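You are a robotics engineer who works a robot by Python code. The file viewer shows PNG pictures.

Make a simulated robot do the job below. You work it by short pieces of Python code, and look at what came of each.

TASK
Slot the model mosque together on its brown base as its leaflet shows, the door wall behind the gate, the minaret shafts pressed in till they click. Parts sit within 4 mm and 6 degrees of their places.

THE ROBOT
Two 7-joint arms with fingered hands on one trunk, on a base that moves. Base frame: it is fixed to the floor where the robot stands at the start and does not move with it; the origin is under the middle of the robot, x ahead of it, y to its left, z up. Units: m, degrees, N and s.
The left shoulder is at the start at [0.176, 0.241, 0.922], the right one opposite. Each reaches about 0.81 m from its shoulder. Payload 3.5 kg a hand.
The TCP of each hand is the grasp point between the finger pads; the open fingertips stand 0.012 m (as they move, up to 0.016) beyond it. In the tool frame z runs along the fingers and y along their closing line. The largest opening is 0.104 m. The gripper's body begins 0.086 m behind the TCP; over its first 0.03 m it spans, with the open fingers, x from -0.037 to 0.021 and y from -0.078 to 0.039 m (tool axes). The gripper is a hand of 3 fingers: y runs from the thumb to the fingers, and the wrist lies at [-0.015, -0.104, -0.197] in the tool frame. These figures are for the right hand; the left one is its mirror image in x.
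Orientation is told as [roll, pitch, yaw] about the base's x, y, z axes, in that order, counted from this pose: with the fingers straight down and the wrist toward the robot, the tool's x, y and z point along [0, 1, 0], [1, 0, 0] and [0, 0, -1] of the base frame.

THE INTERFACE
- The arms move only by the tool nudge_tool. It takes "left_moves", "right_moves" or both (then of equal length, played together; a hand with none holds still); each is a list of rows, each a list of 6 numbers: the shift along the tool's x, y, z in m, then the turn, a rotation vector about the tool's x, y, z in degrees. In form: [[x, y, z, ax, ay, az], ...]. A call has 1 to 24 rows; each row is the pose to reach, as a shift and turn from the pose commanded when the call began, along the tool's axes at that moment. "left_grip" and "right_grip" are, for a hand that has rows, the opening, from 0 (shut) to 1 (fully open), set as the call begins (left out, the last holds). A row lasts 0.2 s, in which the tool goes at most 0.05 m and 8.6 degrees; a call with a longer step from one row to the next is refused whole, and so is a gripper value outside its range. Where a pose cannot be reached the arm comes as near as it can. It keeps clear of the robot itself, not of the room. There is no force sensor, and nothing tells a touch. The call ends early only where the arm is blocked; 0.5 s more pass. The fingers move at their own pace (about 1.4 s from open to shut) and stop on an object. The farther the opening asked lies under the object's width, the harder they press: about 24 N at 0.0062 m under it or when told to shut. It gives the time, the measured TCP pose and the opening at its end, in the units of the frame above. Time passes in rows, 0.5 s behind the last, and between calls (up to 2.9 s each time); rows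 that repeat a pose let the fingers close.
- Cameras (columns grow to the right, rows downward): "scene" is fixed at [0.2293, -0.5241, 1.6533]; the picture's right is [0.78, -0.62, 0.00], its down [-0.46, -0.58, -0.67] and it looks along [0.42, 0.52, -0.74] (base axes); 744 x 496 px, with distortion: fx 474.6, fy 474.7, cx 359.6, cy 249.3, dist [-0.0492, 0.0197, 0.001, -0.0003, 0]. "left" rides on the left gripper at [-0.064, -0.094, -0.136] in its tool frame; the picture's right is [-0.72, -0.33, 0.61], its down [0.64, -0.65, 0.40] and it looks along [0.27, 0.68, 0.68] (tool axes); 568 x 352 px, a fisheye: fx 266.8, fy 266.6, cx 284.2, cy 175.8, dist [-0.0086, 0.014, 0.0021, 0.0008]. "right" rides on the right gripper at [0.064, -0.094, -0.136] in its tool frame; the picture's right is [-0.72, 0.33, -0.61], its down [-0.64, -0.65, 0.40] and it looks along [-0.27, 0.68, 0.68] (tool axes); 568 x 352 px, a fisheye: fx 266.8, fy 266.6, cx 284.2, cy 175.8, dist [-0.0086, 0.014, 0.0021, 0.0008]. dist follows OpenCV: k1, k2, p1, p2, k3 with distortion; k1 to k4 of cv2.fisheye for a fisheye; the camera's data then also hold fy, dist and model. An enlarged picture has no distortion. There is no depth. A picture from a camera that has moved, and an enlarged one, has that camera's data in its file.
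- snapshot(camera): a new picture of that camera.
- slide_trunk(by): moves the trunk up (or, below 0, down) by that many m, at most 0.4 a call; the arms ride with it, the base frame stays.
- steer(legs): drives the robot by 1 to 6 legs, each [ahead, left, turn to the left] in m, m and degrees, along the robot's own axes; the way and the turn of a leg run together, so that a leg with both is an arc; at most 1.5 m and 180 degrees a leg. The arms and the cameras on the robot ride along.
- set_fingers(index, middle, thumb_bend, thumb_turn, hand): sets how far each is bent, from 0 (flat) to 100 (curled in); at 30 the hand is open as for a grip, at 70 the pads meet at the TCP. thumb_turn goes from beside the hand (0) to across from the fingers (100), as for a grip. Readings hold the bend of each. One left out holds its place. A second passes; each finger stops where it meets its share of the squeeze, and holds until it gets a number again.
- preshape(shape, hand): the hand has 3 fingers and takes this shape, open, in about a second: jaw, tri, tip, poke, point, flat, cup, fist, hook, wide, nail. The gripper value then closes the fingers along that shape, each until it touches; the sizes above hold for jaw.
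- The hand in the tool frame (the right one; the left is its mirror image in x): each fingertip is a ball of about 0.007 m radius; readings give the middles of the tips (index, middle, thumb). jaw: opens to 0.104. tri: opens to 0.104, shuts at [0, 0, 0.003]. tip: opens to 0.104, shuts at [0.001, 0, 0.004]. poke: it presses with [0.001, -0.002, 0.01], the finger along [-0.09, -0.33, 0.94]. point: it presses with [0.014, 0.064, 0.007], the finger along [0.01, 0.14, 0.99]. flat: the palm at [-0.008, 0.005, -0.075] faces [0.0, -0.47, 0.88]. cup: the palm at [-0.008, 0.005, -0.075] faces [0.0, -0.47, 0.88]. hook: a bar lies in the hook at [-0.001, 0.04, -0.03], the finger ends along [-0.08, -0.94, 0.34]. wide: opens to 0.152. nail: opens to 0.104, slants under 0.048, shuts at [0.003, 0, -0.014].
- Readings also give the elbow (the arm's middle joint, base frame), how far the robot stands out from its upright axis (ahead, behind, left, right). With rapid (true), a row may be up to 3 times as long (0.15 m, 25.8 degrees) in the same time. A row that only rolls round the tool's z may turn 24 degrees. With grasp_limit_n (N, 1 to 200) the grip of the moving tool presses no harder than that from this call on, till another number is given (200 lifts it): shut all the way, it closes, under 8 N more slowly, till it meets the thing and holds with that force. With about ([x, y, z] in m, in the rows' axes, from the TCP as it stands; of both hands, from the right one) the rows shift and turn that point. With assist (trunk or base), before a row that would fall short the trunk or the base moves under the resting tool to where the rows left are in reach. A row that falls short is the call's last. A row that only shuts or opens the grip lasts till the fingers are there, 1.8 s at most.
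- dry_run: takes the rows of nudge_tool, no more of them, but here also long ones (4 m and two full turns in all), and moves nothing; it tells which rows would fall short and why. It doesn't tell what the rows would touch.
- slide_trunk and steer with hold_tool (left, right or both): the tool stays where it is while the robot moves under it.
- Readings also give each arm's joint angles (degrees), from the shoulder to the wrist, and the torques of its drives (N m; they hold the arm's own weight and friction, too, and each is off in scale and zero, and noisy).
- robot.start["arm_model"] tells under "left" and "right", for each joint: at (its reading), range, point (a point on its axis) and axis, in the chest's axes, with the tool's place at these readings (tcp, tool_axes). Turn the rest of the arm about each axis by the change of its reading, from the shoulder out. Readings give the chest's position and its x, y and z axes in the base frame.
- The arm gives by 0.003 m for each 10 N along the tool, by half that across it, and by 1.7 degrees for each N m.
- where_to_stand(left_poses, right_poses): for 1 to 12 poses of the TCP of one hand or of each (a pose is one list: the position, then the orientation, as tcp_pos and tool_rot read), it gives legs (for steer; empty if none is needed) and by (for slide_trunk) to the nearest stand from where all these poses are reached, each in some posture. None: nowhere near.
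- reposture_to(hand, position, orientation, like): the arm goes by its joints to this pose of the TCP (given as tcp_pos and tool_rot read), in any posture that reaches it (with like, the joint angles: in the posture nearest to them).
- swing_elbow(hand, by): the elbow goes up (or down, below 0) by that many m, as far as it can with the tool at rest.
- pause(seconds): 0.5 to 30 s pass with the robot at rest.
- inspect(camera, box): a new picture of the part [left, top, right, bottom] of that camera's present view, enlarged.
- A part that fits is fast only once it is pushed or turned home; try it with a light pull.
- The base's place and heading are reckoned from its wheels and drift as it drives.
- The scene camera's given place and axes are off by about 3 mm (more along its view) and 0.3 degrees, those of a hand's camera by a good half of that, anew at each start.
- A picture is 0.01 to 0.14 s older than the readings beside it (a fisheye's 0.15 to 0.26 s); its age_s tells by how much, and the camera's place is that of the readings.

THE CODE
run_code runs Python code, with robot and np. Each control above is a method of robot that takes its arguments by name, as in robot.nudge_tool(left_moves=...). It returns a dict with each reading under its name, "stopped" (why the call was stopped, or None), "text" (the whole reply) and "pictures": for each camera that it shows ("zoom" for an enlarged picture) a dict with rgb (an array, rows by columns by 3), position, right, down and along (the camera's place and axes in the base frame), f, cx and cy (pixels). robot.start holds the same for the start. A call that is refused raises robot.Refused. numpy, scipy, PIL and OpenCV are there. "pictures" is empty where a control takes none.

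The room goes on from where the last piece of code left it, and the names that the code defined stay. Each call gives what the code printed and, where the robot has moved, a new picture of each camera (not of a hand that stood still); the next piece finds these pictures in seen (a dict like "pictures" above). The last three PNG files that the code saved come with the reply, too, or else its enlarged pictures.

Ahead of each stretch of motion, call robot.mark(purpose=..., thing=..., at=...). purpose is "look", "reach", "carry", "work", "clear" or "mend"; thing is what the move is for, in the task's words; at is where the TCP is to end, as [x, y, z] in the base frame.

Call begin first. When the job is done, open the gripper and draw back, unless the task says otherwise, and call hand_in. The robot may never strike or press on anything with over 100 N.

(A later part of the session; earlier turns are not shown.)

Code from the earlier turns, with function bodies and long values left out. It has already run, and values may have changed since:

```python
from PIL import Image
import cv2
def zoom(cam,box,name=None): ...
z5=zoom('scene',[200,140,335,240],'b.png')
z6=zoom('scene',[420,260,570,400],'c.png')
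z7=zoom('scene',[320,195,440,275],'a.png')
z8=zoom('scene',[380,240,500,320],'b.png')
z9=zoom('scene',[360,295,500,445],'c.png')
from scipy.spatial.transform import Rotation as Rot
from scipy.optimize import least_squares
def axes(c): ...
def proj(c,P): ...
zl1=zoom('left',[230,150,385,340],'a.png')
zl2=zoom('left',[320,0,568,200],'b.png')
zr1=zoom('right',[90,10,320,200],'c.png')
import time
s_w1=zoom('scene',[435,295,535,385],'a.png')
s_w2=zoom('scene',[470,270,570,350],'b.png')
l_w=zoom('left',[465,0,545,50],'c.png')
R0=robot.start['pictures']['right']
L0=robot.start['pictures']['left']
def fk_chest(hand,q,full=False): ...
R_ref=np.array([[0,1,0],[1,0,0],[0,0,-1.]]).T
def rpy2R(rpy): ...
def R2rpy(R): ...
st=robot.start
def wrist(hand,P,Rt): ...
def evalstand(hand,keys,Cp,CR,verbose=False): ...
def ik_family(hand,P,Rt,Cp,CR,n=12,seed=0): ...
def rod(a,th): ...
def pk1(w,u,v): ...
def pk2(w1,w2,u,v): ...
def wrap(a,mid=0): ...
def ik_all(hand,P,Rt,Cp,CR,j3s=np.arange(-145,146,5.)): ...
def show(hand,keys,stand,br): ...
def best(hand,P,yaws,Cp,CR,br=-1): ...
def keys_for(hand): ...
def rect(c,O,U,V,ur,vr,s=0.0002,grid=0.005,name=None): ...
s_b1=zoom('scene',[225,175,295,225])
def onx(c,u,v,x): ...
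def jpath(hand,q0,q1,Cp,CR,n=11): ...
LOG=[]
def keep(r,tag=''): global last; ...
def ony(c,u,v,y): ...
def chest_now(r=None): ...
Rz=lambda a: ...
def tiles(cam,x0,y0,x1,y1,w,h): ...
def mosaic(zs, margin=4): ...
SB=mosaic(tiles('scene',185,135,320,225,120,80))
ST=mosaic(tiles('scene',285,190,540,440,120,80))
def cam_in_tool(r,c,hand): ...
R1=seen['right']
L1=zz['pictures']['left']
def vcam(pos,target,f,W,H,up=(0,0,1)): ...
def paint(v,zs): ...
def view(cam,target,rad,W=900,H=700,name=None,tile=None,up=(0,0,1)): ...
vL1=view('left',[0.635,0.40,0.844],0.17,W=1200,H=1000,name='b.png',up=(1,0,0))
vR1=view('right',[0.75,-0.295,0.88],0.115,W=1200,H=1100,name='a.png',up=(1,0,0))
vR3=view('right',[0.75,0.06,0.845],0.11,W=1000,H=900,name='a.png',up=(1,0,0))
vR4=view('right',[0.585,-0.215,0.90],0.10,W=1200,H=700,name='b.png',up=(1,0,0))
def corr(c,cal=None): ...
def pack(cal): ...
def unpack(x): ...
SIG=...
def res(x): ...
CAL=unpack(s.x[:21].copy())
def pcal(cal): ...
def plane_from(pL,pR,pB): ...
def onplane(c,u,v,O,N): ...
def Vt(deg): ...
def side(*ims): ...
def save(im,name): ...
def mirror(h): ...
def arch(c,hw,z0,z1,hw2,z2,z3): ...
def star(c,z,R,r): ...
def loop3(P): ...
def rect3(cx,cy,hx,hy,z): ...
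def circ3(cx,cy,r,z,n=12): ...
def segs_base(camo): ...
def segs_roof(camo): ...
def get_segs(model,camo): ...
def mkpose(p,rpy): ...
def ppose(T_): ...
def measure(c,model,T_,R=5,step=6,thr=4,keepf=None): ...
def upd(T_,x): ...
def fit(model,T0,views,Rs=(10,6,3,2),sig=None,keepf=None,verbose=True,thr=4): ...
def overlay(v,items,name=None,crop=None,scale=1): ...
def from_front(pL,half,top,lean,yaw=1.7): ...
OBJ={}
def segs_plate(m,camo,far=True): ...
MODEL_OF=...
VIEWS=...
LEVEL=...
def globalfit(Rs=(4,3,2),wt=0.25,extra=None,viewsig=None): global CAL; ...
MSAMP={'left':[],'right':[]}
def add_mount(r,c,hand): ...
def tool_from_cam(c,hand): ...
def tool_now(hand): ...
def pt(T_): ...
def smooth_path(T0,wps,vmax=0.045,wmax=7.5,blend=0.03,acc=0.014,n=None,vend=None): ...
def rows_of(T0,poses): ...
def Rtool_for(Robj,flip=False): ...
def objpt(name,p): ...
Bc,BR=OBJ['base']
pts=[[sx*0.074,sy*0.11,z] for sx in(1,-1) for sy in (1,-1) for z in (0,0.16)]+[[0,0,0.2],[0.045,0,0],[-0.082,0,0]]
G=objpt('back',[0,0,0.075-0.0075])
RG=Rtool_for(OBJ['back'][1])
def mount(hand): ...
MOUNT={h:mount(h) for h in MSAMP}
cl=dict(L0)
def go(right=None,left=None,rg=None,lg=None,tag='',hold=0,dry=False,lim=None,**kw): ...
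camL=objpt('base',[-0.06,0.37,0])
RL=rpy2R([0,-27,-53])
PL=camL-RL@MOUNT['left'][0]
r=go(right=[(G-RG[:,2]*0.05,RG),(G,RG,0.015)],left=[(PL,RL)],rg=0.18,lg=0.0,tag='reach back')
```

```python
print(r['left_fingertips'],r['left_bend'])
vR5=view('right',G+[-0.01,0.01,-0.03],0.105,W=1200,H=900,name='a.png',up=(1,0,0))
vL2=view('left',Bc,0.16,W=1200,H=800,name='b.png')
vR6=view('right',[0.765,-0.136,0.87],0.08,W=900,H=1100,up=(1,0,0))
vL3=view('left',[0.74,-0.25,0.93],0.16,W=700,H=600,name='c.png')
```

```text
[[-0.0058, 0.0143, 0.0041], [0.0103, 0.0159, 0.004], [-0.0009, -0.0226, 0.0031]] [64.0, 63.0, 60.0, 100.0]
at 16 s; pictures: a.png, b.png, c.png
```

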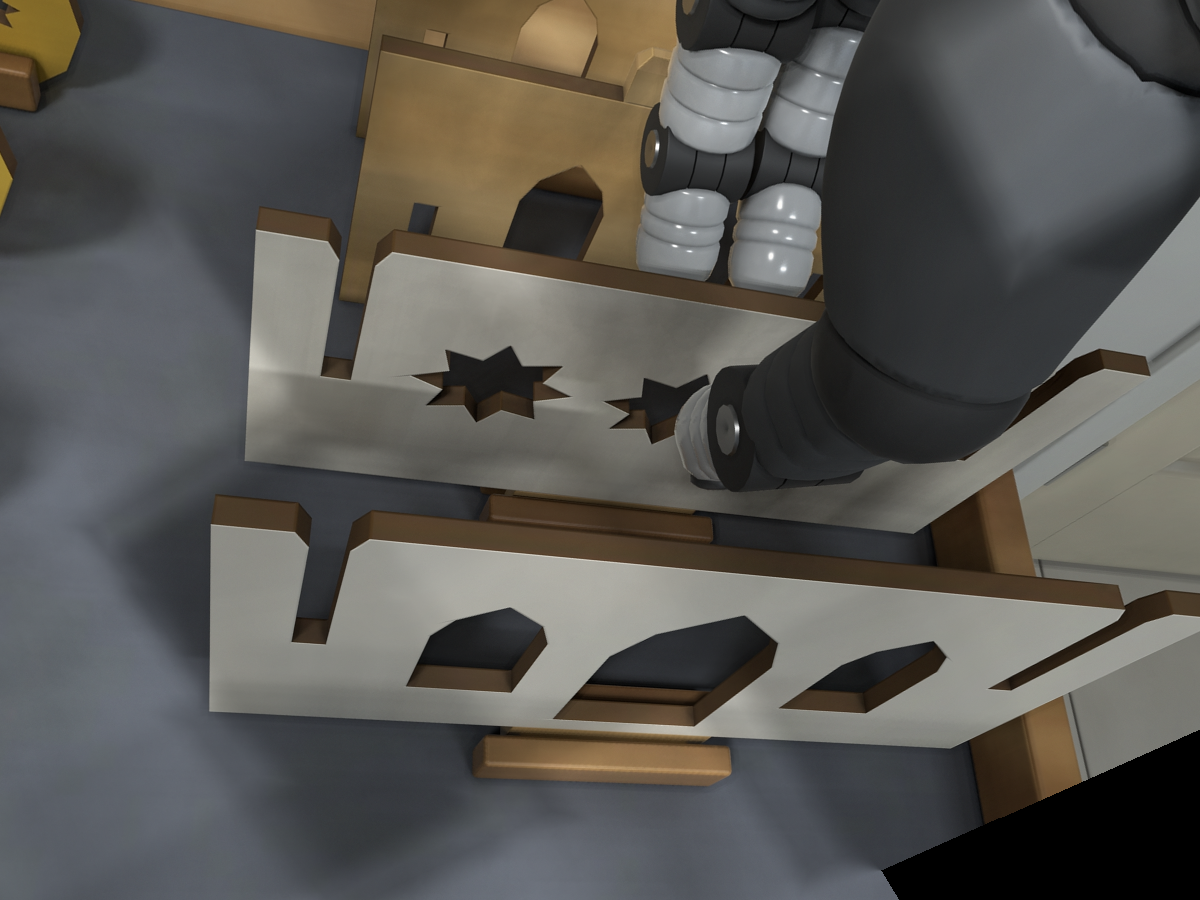

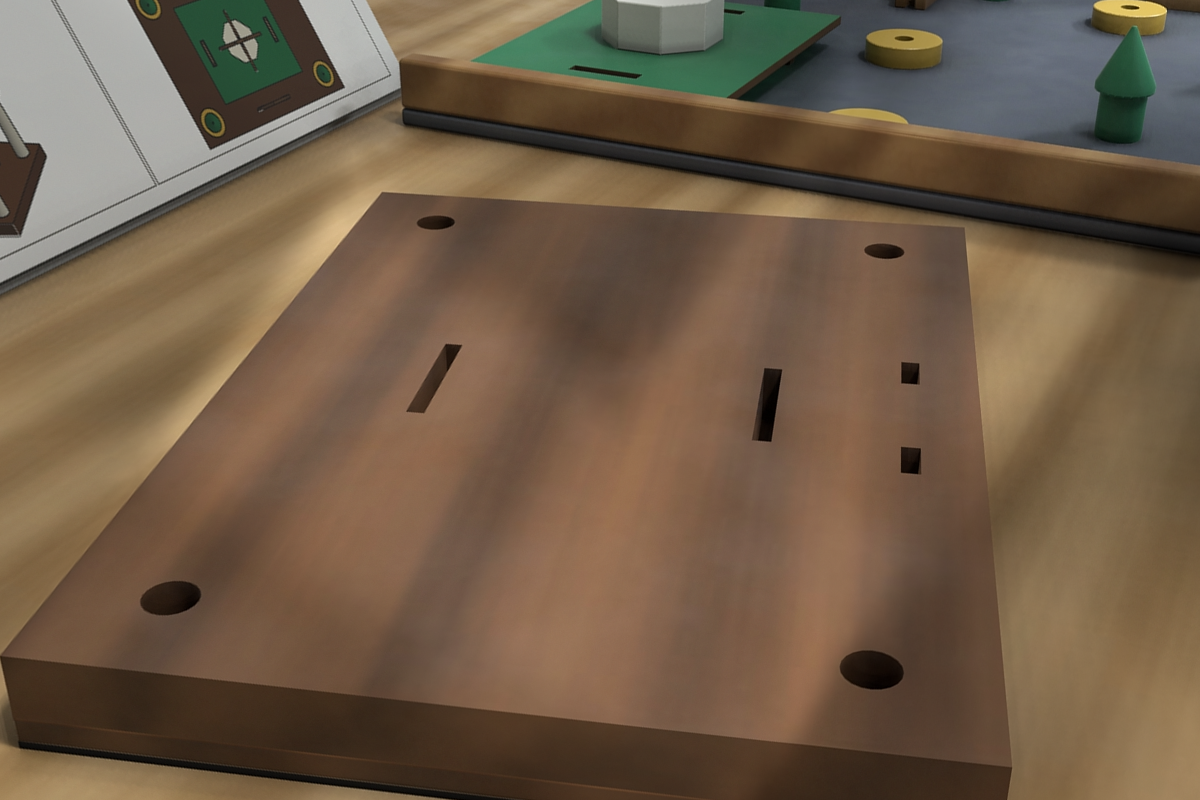

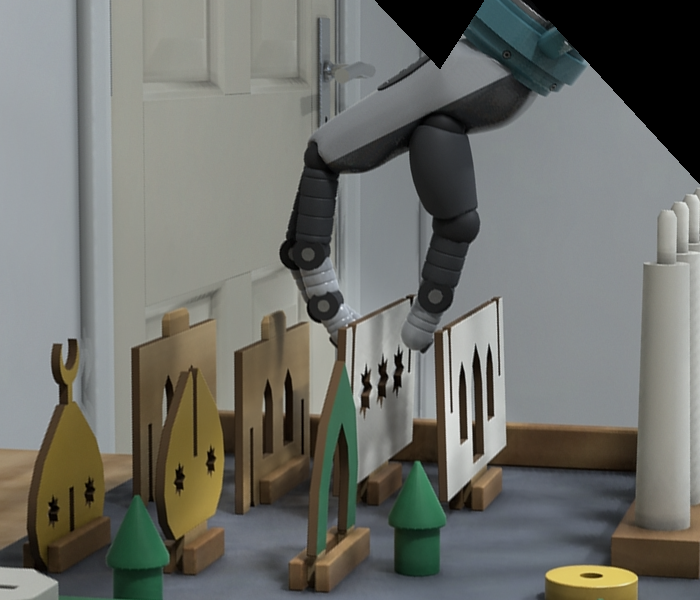

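```python
VIEWS+=[(vR5,['door','back','s1']),(vL2,['base']),(vR6,['domeA','domeB','gate']),(vL3,['door','gate','domeA','domeB'])]
for v,ns in VIEWS[-4:]:
    for n in ns: fit(MODEL_OF[n],OBJ[n],[v],Rs=(14,8,4,2))
overlay(vR5,[(MODEL_OF[n],OBJ[n]) for n in ('door','back','s1')],'a.png');overlay(vL2,[('base',OBJ['base'])],'b.png');
```

```text
door [ 692.75 -300.98  843.78] [-0.12  2.33  1.6 ] [(711, 662, 0.2)]
back [ 741.49 -299.54  844.01] [ 0.01 -1.61  1.7 ] [(461, 387, 0.26)]
side [ 792.42 -298.24  829.91] [-0.07  0.12  1.7 ] [(207, 192, 0.31)]
base [643.66 386.94 844.44] [ 0.03  0.11 18.13] [(559, 559, 0.07)]
domeA [ 776.8  -139.24  846.3 ] [-0.82  1.32  1.02] [(286, 242, 0.4)]
domeB [ 831.65 -137.77  830.17] [-0.84  1.5   0.53] [(183, 161, 0.29)]
gate [ 717.07 -140.79  843.88] [-0.74 -2.1   1.28] [(267, 247, 0.46)]
door [ 688.66 -285.99  845.28] [0.08 2.15 1.67] [(208, 207, 0.13)]
gate [ 711.47 -121.9   846.66] [ 0.33 -2.53  1.92] [(120, 115, 0.1)]
domeA [ 769.22 -116.09  849.55] [0.13 0.2  1.92] [(112, 103, 0.11)]
domeB [ 830.19 -134.92  833.57] [-0.03  3.9   1.43] [(69, 45, 0.78)]
at 16 s; pictures: a.png, b.png
```

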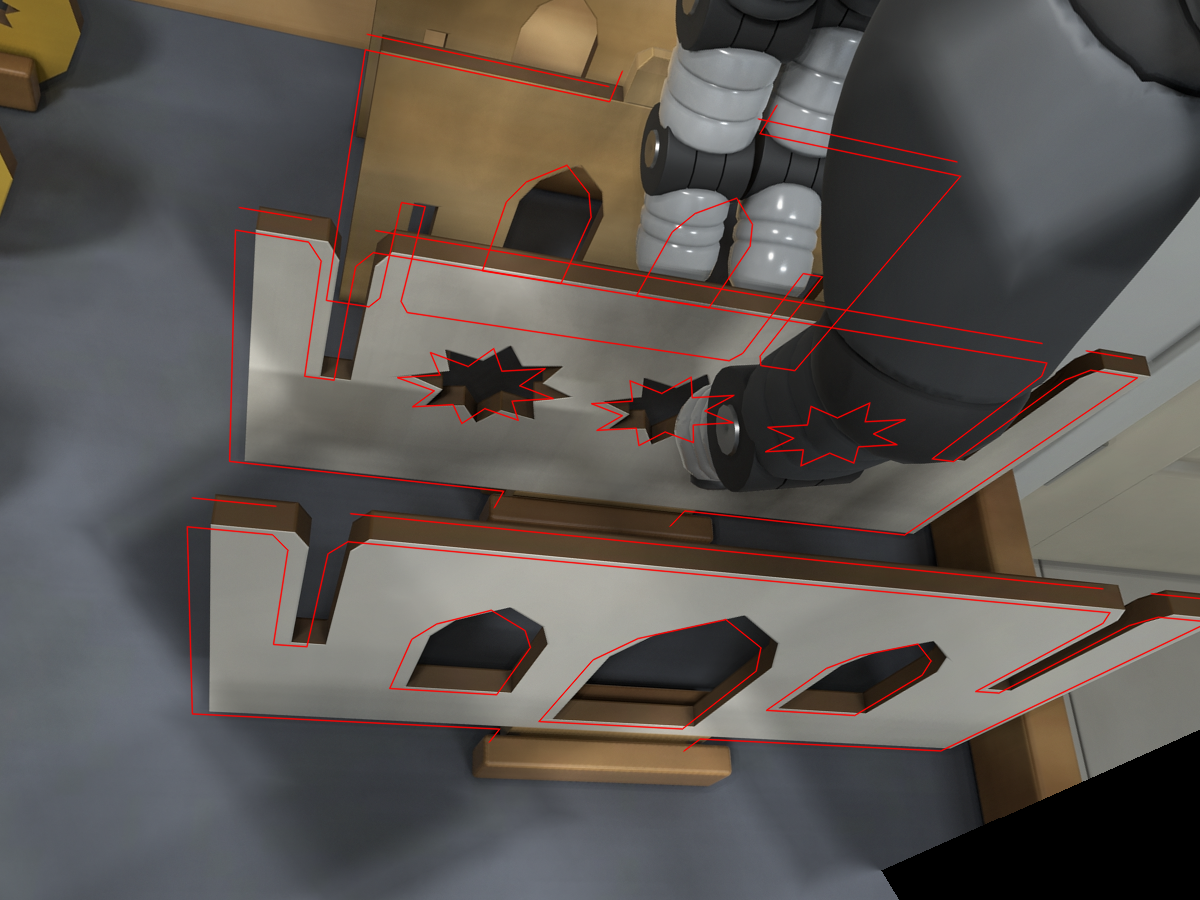

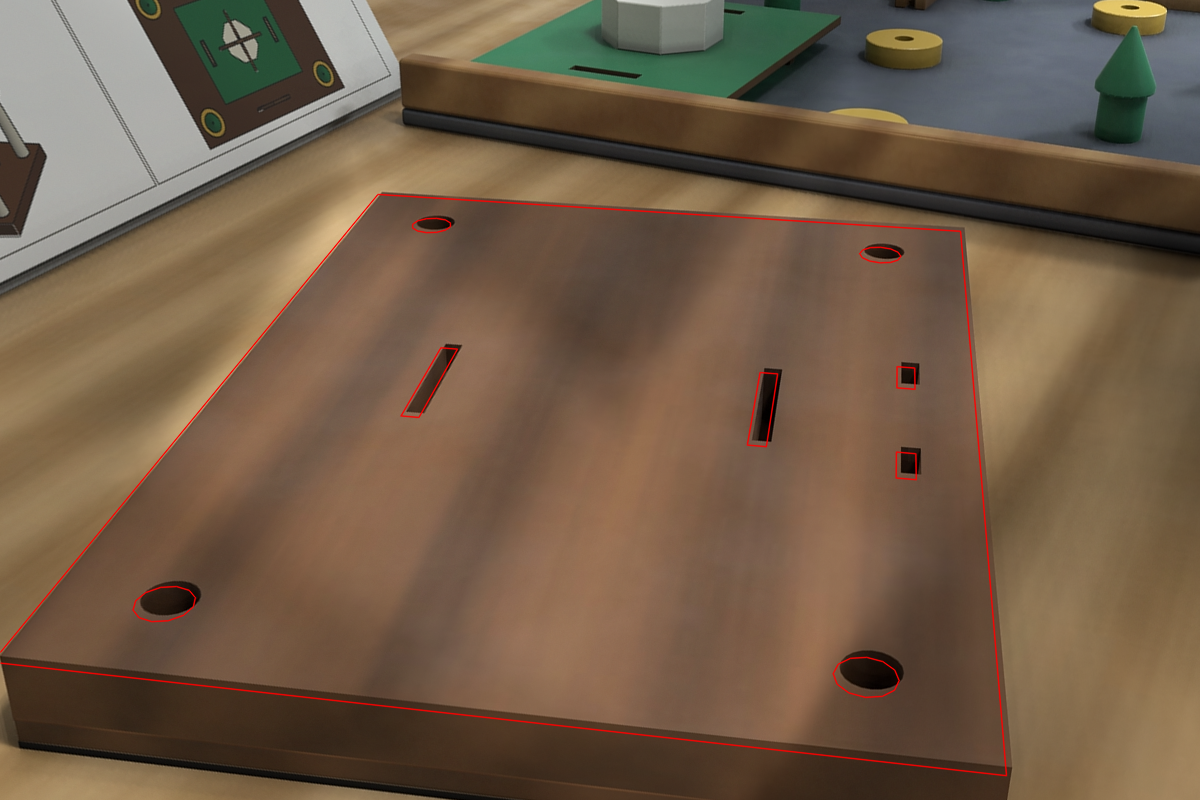

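```python
for tag,r_ in [('start',st)]+LOG:
    Cp,CR=np.array(r_['chest position']),np.array(r_['chest axes']).T
    print(tag,r_['robot x, y, heading'],Cp,np.round(Rot.from_matrix(CR).as_euler('xyz',degrees=True),2))
    for h in ('right','left'):
        P,Rt=fk_chest(h,r_[h+'_joint angles']);print('   ',h,'FK',np.round((Cp+CR@P)*1000,1),np.round(R2rpy(CR@Rt),2),'read',np.array(r_[h+'_tcp_pos'])*1000,r_[h+'_tool_rot'])
for nm,c,h in [('R0',R0,'right'),('R1',R1,'right'),('vR1',vR1['raw'],'right'),('vR4',vR4['raw'],'right'),('vR5',vR5['raw'],'right'),('L0',L0,'left'),('L1',L1,'left'),('vL1',vL1['raw'],'left'),('vL2',vL2['raw'],'left')]: print(nm,*pt(tool_from_cam(c,h)))
print(LOG[2][1]['pictures'].keys(),[ (k,v['position']) for k,v in LOG[2][1]['pictures'].items()])
```

```text
start [-0.002, -0.0027, 0.3] [ 0.1585 -0.0002  0.9315] [ 0.   26.05  0.  ]
    right FK [ 439.3 -179.2 1055.9] [-0.05 -0.04 -0.02] read [ 439.8 -179.  1054.6] [0.0, 0.0, 0.0]
    left FK [ 487.7  234.9 1086.1] [ 0.02 -0.03  0.02] read [ 487.6  235.4 1085.2] [0.1, 0.0, 0.0]
trunk [-0.002, -0.0027, 0.3] [ 0.0413 -0.0001  1.2223] [0.  6.6 0. ]
    right FK [ 439.  -178.9 1054.5] [-0.    0.06 -0.02] read [ 439.4 -178.  1054.2] [0.0, 0.0, 0.0]
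    left FK [ 487.2  235.5 1084.8] [0.01 0.06 0.02] read [ 488.4  234.7 1084.9] [0.1, 0.0, 0.0]
flip [-0.002, -0.0027, 0.3] [0.0409 0.0001 1.2187] [0.   6.71 0.  ]
    right FK [ 354.9 -639.2 1039.3] [  0.08  -0.08 -12.97] read [ 356.7 -639.2 1038.9] [0.1, 0.0, -13.1]
    left FK [ 486.3  235.3 1085. ] [-0.08 -0.02  0.04] read [ 486.2  234.9 1084.2] [0.1, 0.0, 0.0]
steer [0.1941, 0.2433, 15.1] [0.2361 0.256  1.22  ] [-0.03  6.73 15.  ]
    right FK [ 705.3 -280.1 1040.3] [-0.08  0.12  2.12] read [ 706.9 -281.4 1040. ] [-0.1, 0.0, 2.2]
    left FK [ 605.3  598.8 1086. ] [-0.04  0.03 15.1 ] read [ 606.3  597.9 1084.6] [0.0, 0.0, 15.0]
reach back [0.1943, 0.2437, 15.1] [0.2371 0.2563 1.2169] [-0.    6.83 15.01]
    right FK [ 736.5 -296.3  911. ] [-0.13 -1.61  1.66] read [ 736.6 -297.9  911.1] [0.0, -1.6, 1.7]
    left FK [610.3 642.1 963.2] [  0.03 -27.18 -53.22] read [610.  641.8 962.3] [0.1, -27.1, -53.2]
R0 [ 440.  -178.4 1053.6] [-0.03  0.05  0.02]
R1 [ 356.3 -640.  1039.9] [  0.06  -0.01 -13.02]
vR1 [ 706.9 -281.2 1040. ] [-0.03 -0.04  2.1 ]
vR4 [ 706.9 -281.2 1040. ] [-0.03 -0.04  2.1 ]
vR5 [ 739.2 -297.8  911.9] [-0.11 -1.6   1.73]
L0 [ 487.2  234.9 1084.8] [ 0.08 -0.06 -0.05]
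L1 [ 487.   235.3 1085. ] [ 0.08 -0.06 -0.05]
vL1 [ 605.9  597.8 1084.2] [ 0.04  0.12 15.1 ]
vL2 [609.4 640.5 963.2] [  0.03 -27.05 -52.98]
dict_keys([]) []
at 16 s; pictures: none, as the robot has not moved
```

```python
GD={}
def gkey(c):
    return None if c['cam']=='scene' else (c['cam'],)+tuple(np.round(c['position'],4).tolist())
def corr(c,cal=None,gd=None):
    cal=cal or CAL
    raw=c.get('raw',c);A=axes(raw);e=cal[c['cam']]
    Rw=A.T@Rot.from_rotvec(e[3:]).as_matrix()@np.linalg.inv(A.T);pos=np.array(c['position'])+A.T@e[:3];B=axes(c)@Rw.T
    if c.get('F0') or c['cam']=='scene':
        f=cal['F0'];Rf=Rot.from_rotvec([0,0,f[2]]).as_matrix();o=np.array([0.19,0.24,0]);pos=Rf@(pos-o)+o+[f[0],f[1],0];B=B@Rf.T
    g=(gd if gd is not None else GD).get(gkey(c))
    if g is not None: pos=pos+g[:3];B=B@Rot.from_rotvec(g[3:]).as_matrix().T
    d={k:v for k,v in c.items() if k!='cam'};d['position']=pos;d['right'],d['down'],d['along']=B;return d
GSIG=np.r_[[.0009]*3,[np.radians(.06)]*3]
def register(vn,Rs=(20,10,5,3,2),verbose=True,gsig=None):
    """vn: list of (view,[object names]) taken from ONE resting pose; fits that pose's correction to the known objects"""
    k=gkey(vn[0][0]);x=GD.get(k,np.zeros(6)).copy();gs=GSIG if gsig is None else gsig
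    for R in Rs:
        M=[]
        for v,ns in vn:
            c=corr(v,gd={k:x})
            for n in ns:
                P,q,N=measure(c,MODEL_OF[n],OBJ[n],R,step=8,keepf=v.get('keepf'))
                if len(P): M.append((v,OBJ[n][0]+P@OBJ[n][1].T,q,N))
        fs=max(0.6,R/4)
        def rr(x): return np.concatenate([np.sum((proj(corr(v,gd={k:x}),P)-q)*N,1) for v,P,q,N in M])
        def f(x):
            r=rr(x);return np.r_[np.sign(r)*fs*np.sqrt(np.log1p((r/fs)**2))*0.6,x/gs]
        x=least_squares(f,x,x_scale=0.001).x
    GD[k]=x;r=rr(x)
    if verbose: print('reg',k[0],np.round(x[:3]*1000,2),np.round(np.degrees(x[3:]),3),len(r),int((abs(r)<1).sum()),round(float(np.median(abs(r))),2))
def globalfit(Rs=(3,2),wt=0.25,extra=None):
    global CAL
    names=sorted({n for v,ns in VIEWS for n in ns});gs=sorted({gkey(v) for v,ns in VIEWS}-{None});o=21+6*len(names)
    for R in Rs:
        M=[]
        for vi,(v,ns) in enumerate(VIEWS):
            c=corr(v)
            for n in ns:
                m=measure(c,MODEL_OF[n],OBJ[n],R,step=14,keepf=v.get('keepf'))
                if len(m[0]): M.append((vi,n)+m)
        def parts(x):
            cal=unpack(x[:21]);Ts={n:upd(OBJ[n],x[21+6*i:27+6*i]) for i,n in enumerate(names)};gd={g:x[o+6*i:o+6*i+6] for i,g in enumerate(gs)};cs=[corr(v,cal,gd) for v,ns in VIEWS]
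            return cal,Ts,gd,[np.sum((proj(cs[vi],Ts[n][0]+P@Ts[n][1].T)-q)*N,1) for vi,n,P,q,N in M]
        fs=max(0.6,R/4)
        def f(x):
            cal,Ts,gd,rs=parts(x);r=np.concatenate(rs);r=np.sign(r)*fs*np.sqrt(np.log1p((r/fs)**2))*wt/0.4
            pr=[x[:21]/SIG,x[21:o]/0.02,x[o:]/np.tile(GSIG,len(gs))]
            for n in names:
                if n in LEVEL: pr.append(Rot.from_matrix(Ts[n][1]).as_euler('xyz',degrees=True)[:2]/LEVEL[n])
            if extra: pr.append(extra(cal,Ts))
            return np.concatenate([r]+pr)
        s=least_squares(f,np.r_[pack(CAL),np.zeros(6*len(names)),np.concatenate([GD.get(g,np.zeros(6)) for g in gs])],x_scale=0.001,max_nfev=10)
        cal,Ts,gd,rs=parts(s.x);CAL={k:v.copy() for k,v in cal.items()};OBJ.update(Ts);GD.update({k:v.copy() for k,v in gd.items()})
    pcal(CAL);cov=np.linalg.inv(s.jac.T@s.jac);sd=np.sqrt(np.diag(cov));print('sd');pcal(unpack(sd[:21]))
    for g in gs: print(g,np.round(GD[g][:3]*1000,2),np.round(np.degrees(GD[g][3:]),3))
    for i,n in enumerate(names): print(n,*ppose(OBJ[n]),np.round(sd[21+6*i:24+6*i]*1000,2),[(vi,len(r),round(float(np.median(abs(r))),2)) for (vi,nn,*_),r in zip(M,rs) if nn==n])
big=GSIG*np.r_[3,3,3,2,2,2]
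register([(vR5,['door','back','s1']),(vR6,['domeA','gate'])],gsig=big);register([(vL2,['base']),(vL3,['door','gate','domeA'])],gsig=big)
t0=time.time();globalfit(Rs=(4,3,2));print(time.time()-t0)
```

```text
reg right [-0.67  2.29 -0.1 ] [ 0.103 -0.005  0.017] 1440 1216 0.44
reg left [ 0.42  1.6  -1.16] [-0.025 -0.075 -0.007] 754 697 0.2
scene [-0.64  2.23  0.46] [0.259 0.135 0.178]
left [ 2.17  0.27 -1.91] [-0.108 -0.091 -0.074]
right [-1.31 -1.9  -1.56] [ 0.037  0.066 -0.125]
F0 [3.84 2.14] [0.13]
sd
scene [1.57 1.37 1.08] [0.041 0.069 0.075]
left [1.12 0.91 0.91] [0.071 0.062 0.057]
right [0.99 1.14 1.13] [0.071 0.062 0.067]
F0 [1.04 1.11] [0.076]
('left', 0.392, 0.172, 1.2217) [-0.2   0.35 -0.49] [0.006 0.026 0.019]
('left', 0.4707, 0.7199, 1.0421) [ 0.29  0.37 -0.1 ] [-0.008 -0.011 -0.035]
('left', 0.5309, 0.5124, 1.2214) [ 0.1  -1.36  0.48] [ 0.016 -0.009  0.033]
('right', 0.3441, -0.1147, 1.1889) [ 0.4  -0.25  0.6 ] [ 0.004 -0.034 -0.014]
('right', 0.6085, -0.2211, 1.1752) [ 0.11 -0.74 -0.09] [-0.051  0.029  0.011]
('right', 0.6376, -0.237, 1.0443) [-0.61  1.68 -0.25] [ 0.032 -0.001  0.014]
back [ 740.09 -296.6   843.5 ] [ 0.   -1.66  1.57] [1.23 0.96 1.13] [(0, 199, 0.18), (5, 159, 0.52), (9, 190, 0.28)]
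base [643.65 388.05 844.67] [-0.01  0.   18.13] [0.86 0.93 1.12] [(3, 249, 0.44), (4, 203, 0.09), (6, 82, 0.08), (10, 265, 0.07)]
domeA [ 776.   -135.61  845.91] [-0.02  0.88  1.36] [1.09 0.96 1.13] [(1, 119, 0.54), (5, 76, 0.44), (11, 127, 0.69), (12, 60, 0.44)]
domeB [ 830.96 -134.18  829.7 ] [-0.01  1.08  1.34] [1.09 0.98 1.14] [(1, 98, 0.53), (5, 72, 0.33), (11, 84, 0.7), (12, 50, 0.46)]
door [ 691.24 -297.93  843.36] [-0.    2.31  1.56] [1.23 0.95 1.12] [(0, 203, 0.12), (5, 168, 0.37), (8, 110, 0.13), (9, 296, 0.17), (12, 92, 0.17)]
gate [ 715.86 -137.35  843.65] [-0.01 -2.33  1.37] [1.09 0.95 1.14] [(1, 88, 0.52), (5, 48, 0.34), (11, 108, 0.53), (12, 50, 0.35)]
roof [781.4   64.9  844.09] [ 0.03 -0.    1.56] [0.96 0.98 1.15] [(2, 234, 0.12), (5, 134, 0.11), (7, 51, 0.13)]
s1 [ 790.47 -295.23  829.6 ] [0.01 0.42 1.62] [1.23 0.97 1.14] [(0, 173, 0.43), (5, 93, 0.25), (9, 86, 0.42)]
s2 [ 840.4  -293.87  829.55] [0.01 0.57 1.58] [1.24 0.99 1.15] [(0, 176, 0.32), (5, 93, 0.24)]
28.538033485412598
at 16 s; pictures: none, as the robot has not moved
```

```python
def shift_test(cam,boxA,boxB):
    A=zoom(cam,boxA);B=zoom(cam,boxB);s=A['f']/B['f']
    M=np.array([[s,0,A['cx']-s*B['cx']],[0,s,A['cy']-s*B['cy']]]);h,w=A['rgb'].shape[:2]
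    a=cv2.GaussianBlur(cv2.cvtColor(A['rgb'],cv2.COLOR_RGB2GRAY).astype(np.float32),(0,0),s/1.5);b=cv2.warpAffine(cv2.cvtColor(B['rgb'],cv2.COLOR_RGB2GRAY).astype(np.float32),M,(w,h),flags=cv2.INTER_CUBIC)
    Wm=np.eye(2,3,dtype=np.float32);cc,Wm=cv2.findTransformECC(a,b,Wm,cv2.MOTION_TRANSLATION,(3,100,1e-6),None,1)
    print(cam,A['f'],B['f'],'shift in A px',Wm[:,2],'-> offset in own px',Wm[:,2]/(s-1),cc)
shift_test('right',[170,170,240,240],[100,110,300,310])
shift_test('right',[100,50,170,120],[60,20,240,200])
shift_test('left',[370,110,440,180],[300,40,500,240])
shift_test('scene',[350,140,410,190],[260,90,500,250])
```

```text
right 1896.8 574.2 shift in A px [-0.9836 -0.6476] -> offset in own px [-0.427  -0.2812] 0.9957429662682423
right 1269.9 493.1 shift in A px [-0.1808 -0.1415] -> offset in own px [-0.1148 -0.0898] 0.9938370917896869
left 1647.1 504.9 shift in A px [-1.0904 -0.9478] -> offset in own px [-0.482 -0.419] 0.9857703681587744
scene 4714.8 1457.7 shift in A px [-1.0341 -1.1219] -> offset in own px [-0.4628 -0.5021] 0.9658523636509724
at 16 s; pictures: 208_zoom.png, 209_zoom.png, 210_zoom.png
```

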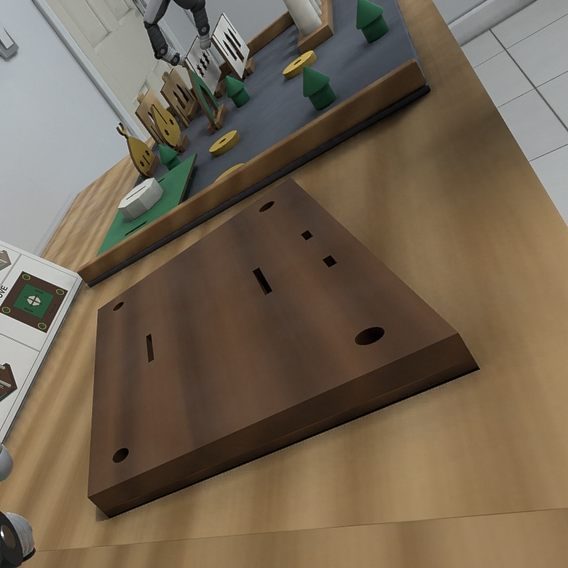

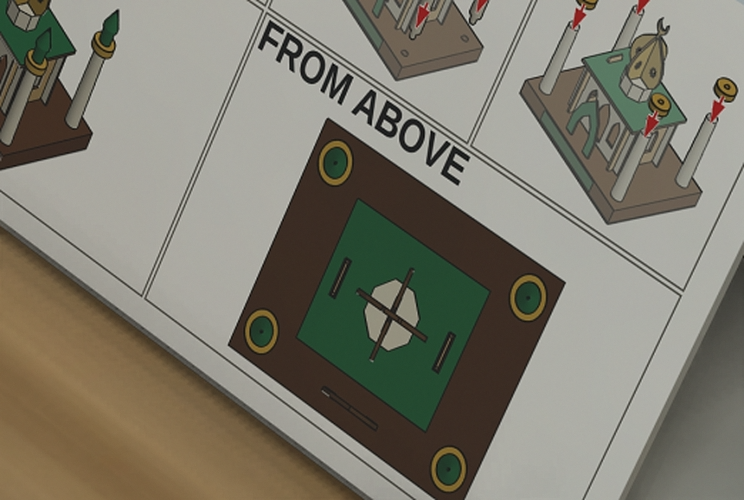

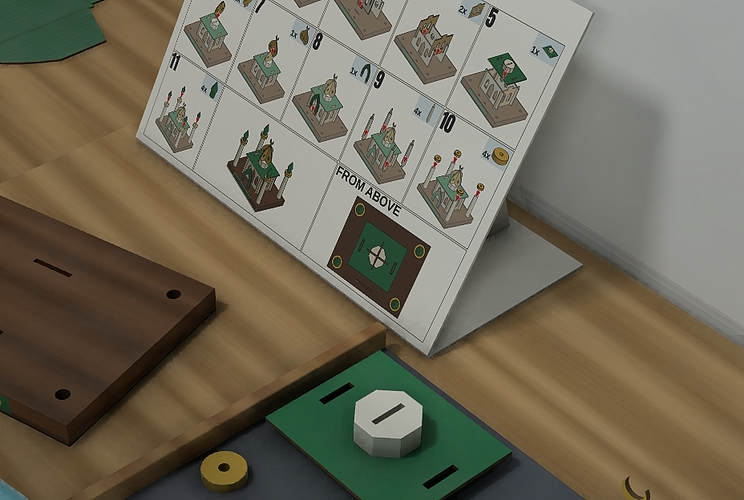

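```python
def zoom(cam,box,name=None):
    r=robot.inspect(camera=cam,box=[float(b) for b in box]);z=dict(r['pictures']['zoom']);z['cx']-=0.5;z['cy']-=0.5;z['cam']=cam
    if name: Image.fromarray(z['rgb']).save(name)
    return z
for z in (z5,z6,z7,z8,z9,s_w1,s_w2,s_b1,SB,ST,zl1,zl2,l_w,zr1): z['cx']-=0.5;z['cy']-=0.5
vR5=view('right',G+[-0.01,0.01,-0.03],0.105,W=1200,H=900,up=(1,0,0))
vL2=view('left',Bc,0.16,W=1200,H=800)
vR6=view('right',[0.765,-0.136,0.87],0.08,W=900,H=1100,up=(1,0,0))
vL3=view('left',[0.74,-0.25,0.93],0.16,W=700,H=600)
VIEWS=[(vR1,['door','back','s1','s2']),(vR3,['roof']),(vL1,['base']),(SB,['base']),(ST,['door','back','s1','s2','domeA','domeB','gate','roof']),(zl1,['base']),(zr1,['roof']),(l_w,['door']),
 (vR5,['door','back','s1']),(vL2,['base']),(vR6,['domeA','domeB','gate']),(vL3,['door','gate','domeA','domeB'])]
globalfit(Rs=(4,3,2))
save(vL3['rgb'],'a.png')
```

```text
scene [-0.72  2.37  0.27] [0.263 0.131 0.179]
left [ 2.2   0.27 -1.99] [-0.099 -0.104 -0.086]
right [-1.45 -2.03 -1.57] [ 0.033  0.063 -0.132]
F0 [3.99 2.37] [0.137]
sd
scene [1.57 1.37 1.09] [0.042 0.069 0.075]
left [1.12 0.91 0.91] [0.071 0.062 0.057]
right [0.99 1.14 1.13] [0.071 0.063 0.067]
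F0 [1.04 1.11] [0.076]
('left', 0.392, 0.172, 1.2217) [-0.14  0.23 -0.33] [0.003 0.018 0.016]
('left', 0.4707, 0.7199, 1.0421) [ 0.32  0.39 -0.13] [-0.009 -0.006 -0.032]
('left', 0.5309, 0.5124, 1.2214) [ 0.02 -1.31  0.36] [ 0.019 -0.004  0.032]
('right', 0.3441, -0.1147, 1.1889) [ 0.36 -0.1   0.6 ] [ 0.007 -0.033 -0.009]
('right', 0.6085, -0.2211, 1.1752) [ 0.12 -0.76 -0.06] [-0.061  0.026  0.006]
('right', 0.6376, -0.237, 1.0443) [-0.56  1.62 -0.28] [0.037 0.002 0.014]
back [ 740.13 -296.53  843.43] [-0.   -1.65  1.57] [1.23 0.96 1.13] [(0, 200, 0.19), (4, 157, 0.49), (8, 190, 0.3)]
base [643.62 388.11 844.6 ] [-0.01  0.   18.13] [0.86 0.93 1.12] [(2, 249, 0.43), (3, 203, 0.09), (5, 82, 0.07), (9, 265, 0.07)]
domeA [ 775.99 -135.61  845.73] [-0.01  1.    1.33] [1.09 0.97 1.13] [(4, 76, 0.43), (10, 126, 0.64), (11, 60, 0.49)]
domeB [ 831.14 -134.09  829.65] [-0.    0.86  1.37] [1.1  0.99 1.14] [(4, 72, 0.39), (10, 83, 0.7), (11, 50, 0.32)]
door [ 691.27 -297.85  843.32] [-0.01  2.32  1.56] [1.23 0.95 1.12] [(0, 203, 0.13), (4, 168, 0.39), (7, 109, 0.14), (8, 296, 0.18), (11, 92, 0.2)]
gate [ 715.88 -137.33  843.56] [-0.   -2.29  1.37] [1.09 0.96 1.14] [(4, 48, 0.28), (10, 109, 0.54), (11, 50, 0.36)]
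roof [781.43  64.99 844.  ] [ 0.03 -0.    1.56] [0.97 0.98 1.15] [(1, 234, 0.12), (4, 134, 0.12), (6, 51, 0.09)]
s1 [ 790.49 -295.16  829.54] [0.   0.44 1.63] [1.23 0.97 1.14] [(0, 173, 0.43), (4, 94, 0.24), (8, 86, 0.41)]
s2 [ 840.43 -293.8   829.53] [0.01 0.57 1.58] [1.24 0.99 1.15] [(0, 176, 0.3), (4, 93, 0.26)]
at 16 s; pictures: a.png
```

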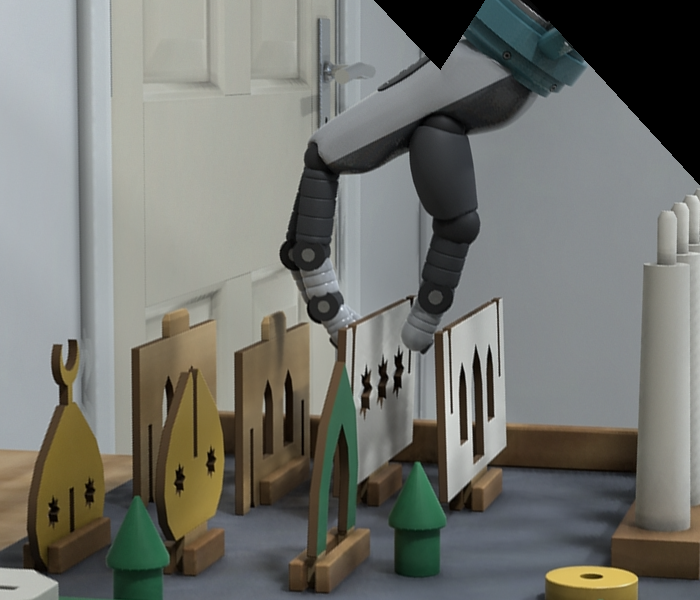

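```python
def tool_true(v,hand='right'):
    """tool pose that goes with this view's (corrected) pose"""
    raw=v.get('raw',v);P,R=tool_from_cam(raw,hand);g=GD.get(gkey(v),np.zeros(6));Rg=Rot.from_rotvec(g[3:]).as_matrix();c=np.array(raw['position'])
    return c+g[:3]+Rg@(P-c),Rg@R
def balls(v,T_,tips,im=None,scale=1,col=(0,255,0)):
    c=corr(v);im=(v['rgb'] if im is None else im).copy()
    for t in tips:
        P=T_[0]+T_[1]@np.array(t);d=P-c['position'];d/=np.linalg.norm(d);e1=np.cross(d,[0.3,0.2,0.9]);e1/=np.linalg.norm(e1);e2=np.cross(d,e1)
        q=(proj(c,[P+0.007*(np.cos(a)*e1+np.sin(a)*e2) for a in np.linspace(0,2*np.pi,40)])+.5)*scale-.5
        cv2.polylines(im,[np.round(q*16).astype(np.int32)],True,col,1,cv2.LINE_AA,4)
    return im
Tt=tool_true(vR5);print(pt(Tt))
save(balls(vR5,Tt,last['right_fingertips'])[0:600,500:1000],'a.png')
im=cv2.resize(vL3['rgb'],None,fx=3,fy=3,interpolation=cv2.INTER_CUBIC)
save(balls(vL3,Tt,last['right_fingertips'],im,3)[500:1200,750:1550],'b.png')
```

```text
(array([ 738.7, -296.1,  911.6]), array([-0.07, -1.6 ,  1.74]))
at 16 s; pictures: a.png, b.png
```

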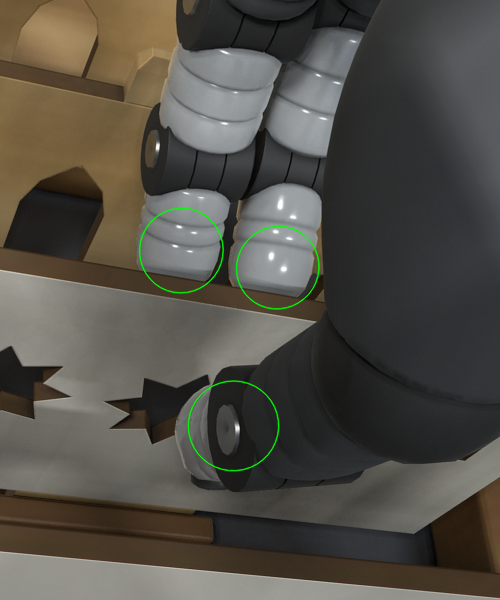

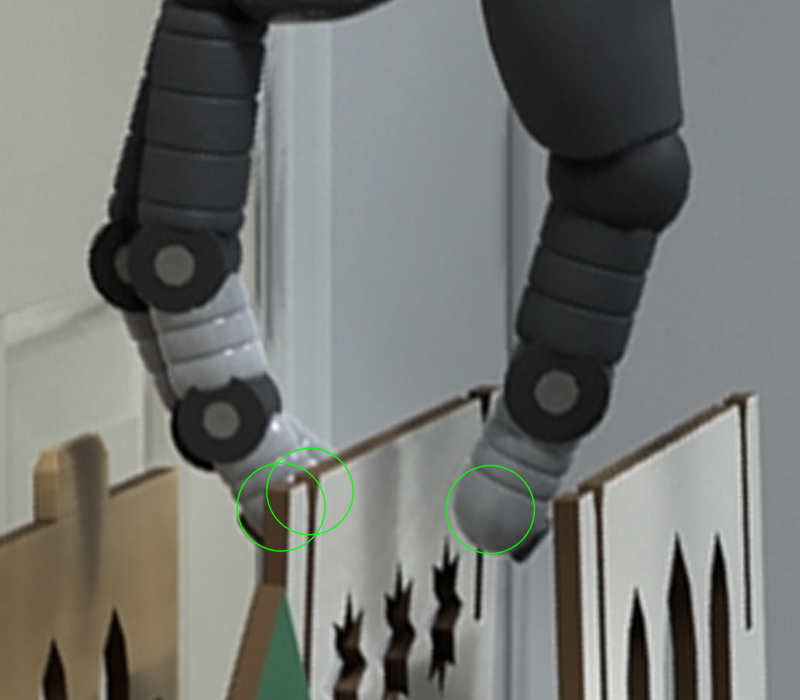

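```python
def grip(g,hand='right',lim=None,tag='grip'):
    a={hand+'_moves':[[0.0]*6],hand+'_grip':float(g)}
    if lim is not None: a['grasp_limit_n']=lim
    r=keep(robot.nudge_tool(**a),tag);print('t',r['clock'],'w',r[hand+'_width'],r[hand+'_bend'],r[hand+'_fingertips'],r[hand+'_tcp_pos'],r[hand+'_tool_rot']);return r
robot.mark(purpose='reach',thing='star wall (back wall)',at=[float(x) for x in G])
r=grip(0.0);print(r['left_width'],r['left_bend'])
v=view('right',G+[-0.01,0.01,-0.03],0.105,W=1200,H=900,up=(1,0,0))
register([(v,['door','s1'])],gsig=big)
Tb=fit('back',OBJ['back'],[v],Rs=(14,8,4,2))
Tt=tool_true(v);print(pt(Tt))
def inhand(Tt,To): return Tt[1].T@(To[0]-Tt[0]),Tt[1].T@To[1]
def pih(H): return np.round(H[0]*1000,2),np.round(np.degrees(Rot.from_matrix(H[1]@R_ref).as_rotvec()),2)
H=inhand(Tt,Tb);print(pih(H))
overlay(v,[('back',Tb)],'a.png');
```

```text
t 17.2 w 0.0002 [70.0, 70.0, 71.0, 100.0] [[0.008, 0.0064, 0.0038], [-0.0099, 0.0064, 0.0028], [0.0009, -0.0065, 0.0038]] [0.7368, -0.2982, 0.9112] [0.0, -1.7, 1.6]
0.0001 [71.0, 72.0, 71.0, 100.0]
reg right [-0.54  1.7  -0.04] [0.068 0.032 0.083] 675 625 0.29
back [ 740.15 -295.77  843.89] [ 0.58 -2.73  2.13] [(522, 421, 0.32)]
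(array([ 738.8, -296.2,  911.5]), array([-0.06, -1.62,  1.74]))
(array([ 0.45, -0.56, 67.63]), array([-1.11,  0.65, -0.4 ]))
at 17 s; pictures: scene, right, left, a.png
```

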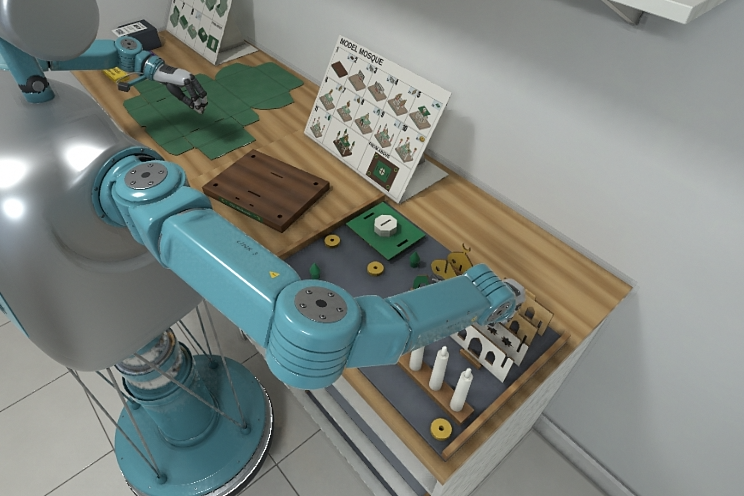

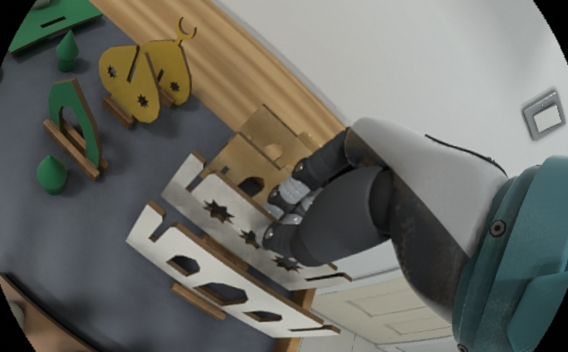

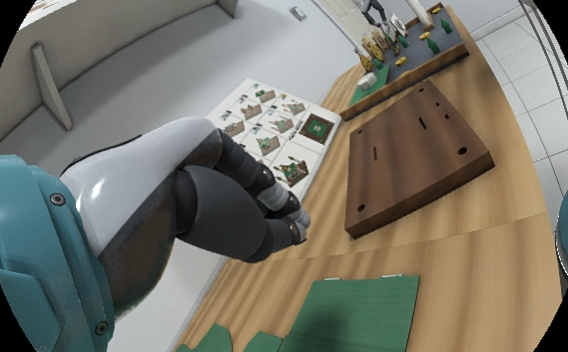

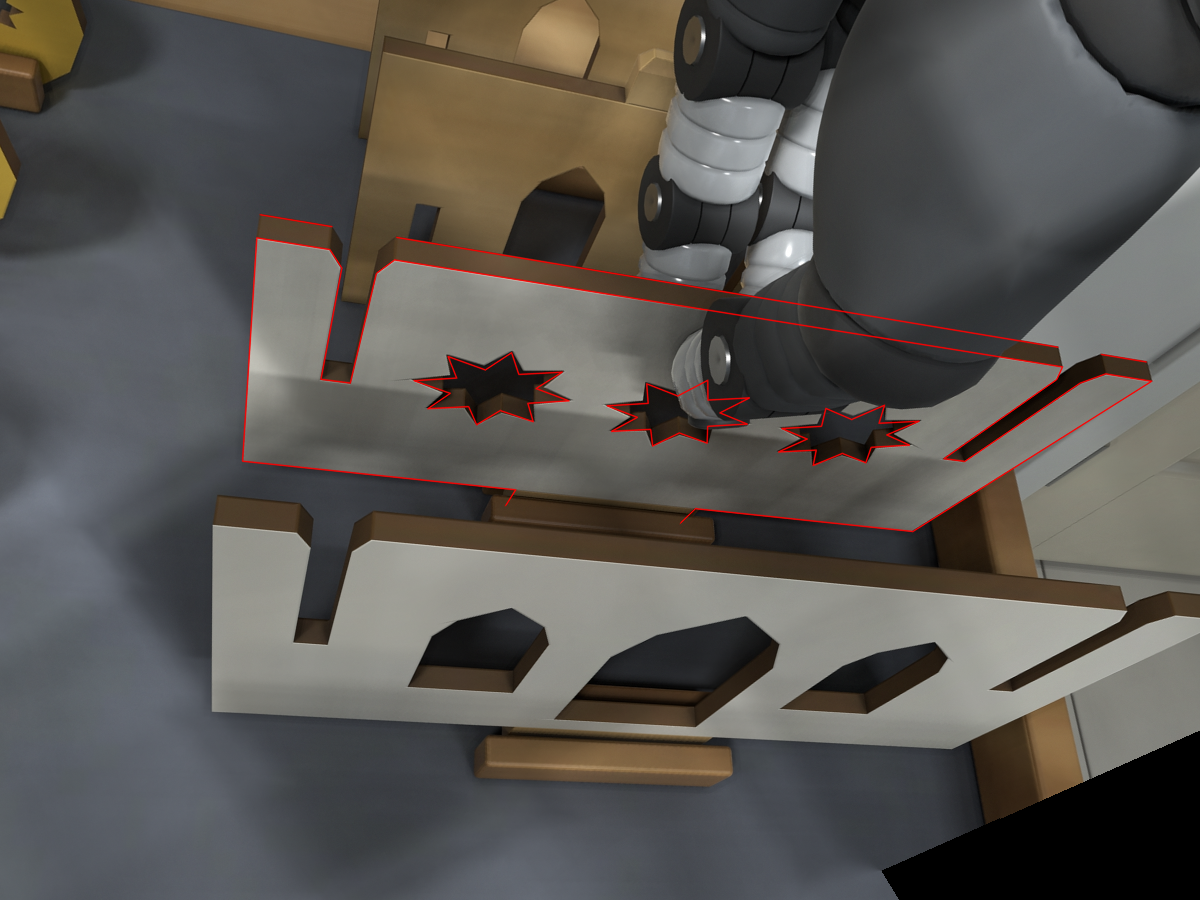

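```python
def tool_for(To,H):
    Rt=To[1]@H[1].T;return To[0]-Rt@H[0],Rt
def onbase(p,yaw=0,pitch=0):
    Bc,BR=OBJ['base'];BR=Rz(Rot.from_matrix(BR).as_euler('xyz',degrees=True)[2])
    return Bc+BR@np.array(p,float),BR@Rot.from_euler('xyz',[0,pitch,yaw],degrees=True).as_matrix()
UP=np.array([0,0,1.])
Tn=tool_now('right')
Ph,Rh=tool_for(onbase([0.045,0,0.022]),H)
w=[(Tn[0]+Tb[1][:,2]*0.025,Tn[1],0.018),(Tn[0]+Tb[1][:,2]*0.125,Tn[1]),(np.r_[Ph[:2]-[0,0.12],Tn[0][2]+0.10],Rh),(Ph+UP*0.04,Rh),(Ph,Rh,0.025)]
p=smooth_path(Tn,w,vmax=0.049,blend=0.045,acc=0.018);print(len(p));print(np.array([x[0] for x in p]))
go(right=w,dry=True,vmax=0.049,blend=0.045,acc=0.018)
```

```text
22
[[ 0.7388 -0.2983  0.9236]
 [ 0.7379 -0.2986  0.9416]
 [ 0.7365 -0.2989  0.9717]
 [ 0.7343 -0.2959  1.0131]
 [ 0.7313 -0.2705  1.0336]
 [ 0.7276 -0.225   1.0334]
 [ 0.7239 -0.1777  1.0313]
 [ 0.7203 -0.1305  1.0293]
 [ 0.7166 -0.0833  1.0273]
 [ 0.7129 -0.036   1.0253]
 [ 0.7092  0.0112  1.0233]
 [ 0.7056  0.0584  1.0213]
 [ 0.7019  0.1057  1.0192]
 [ 0.6982  0.1529  1.0172]
 [ 0.6945  0.2001  1.0152]
 [ 0.6909  0.2474  1.0131]
 [ 0.6885  0.2939  1.0066]
 [ 0.6881  0.3394  0.9941]
 [ 0.6881  0.3814  0.9809]
 [ 0.6881  0.4008  0.9663]
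 [ 0.6881  0.403   0.9446]
 [ 0.6881  0.403   0.9342]]
rows 22 every row is in reach
right fingertips at the last pose, as now bent (base frame): [[0.69, 0.414, 0.931], [0.696, 0.397, 0.932], [0.681, 0.404, 0.932]]
at 17 s; pictures: scene
```

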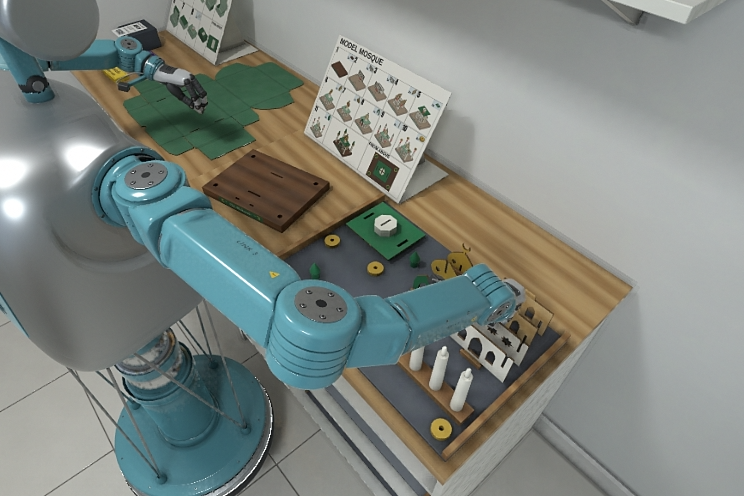

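```python
FAST=dict(vmax=0.049,blend=0.045,acc=0.018)
robot.mark(purpose='carry',thing='star wall (back wall)',at=[float(x) for x in Ph-UP*0.022])
r=go(right=w,tag='carry back',**FAST)
print(r['chest position'],r['robot x, y, heading'],r['right_fingertips'])
c0=onbase([0.03,0,0.03])[0]
va=view('right',c0,0.13,W=1300,H=1000,name='a.png',up=OBJ['base'][1][:,0])
vb=view('left',onbase([0.0,0,0.04])[0],0.15,W=1200,H=1000,name='b.png')
```

```text
right rows 22 at [687.2 403.9 934.3] [-0.2  1.  17.9] err [-0.9  0.9  0.1] [0.47 0.04 0.17] read [0.6872, 0.4051, 0.935] [-0.3, 1.0, 17.9] w 0.0001 q [90.6, 9.7, -98.5, 93.3, 46.9, -78.0, 88.5]
[0.2352, 0.2552, 1.2213] [0.1943, 0.2437, 15.1] [[0.0075, 0.0054, 0.0034], [-0.0097, 0.0068, 0.0042], [0.0009, -0.0065, 0.0038]]
at 22 s; pictures: scene, right, a.png, b.png
```

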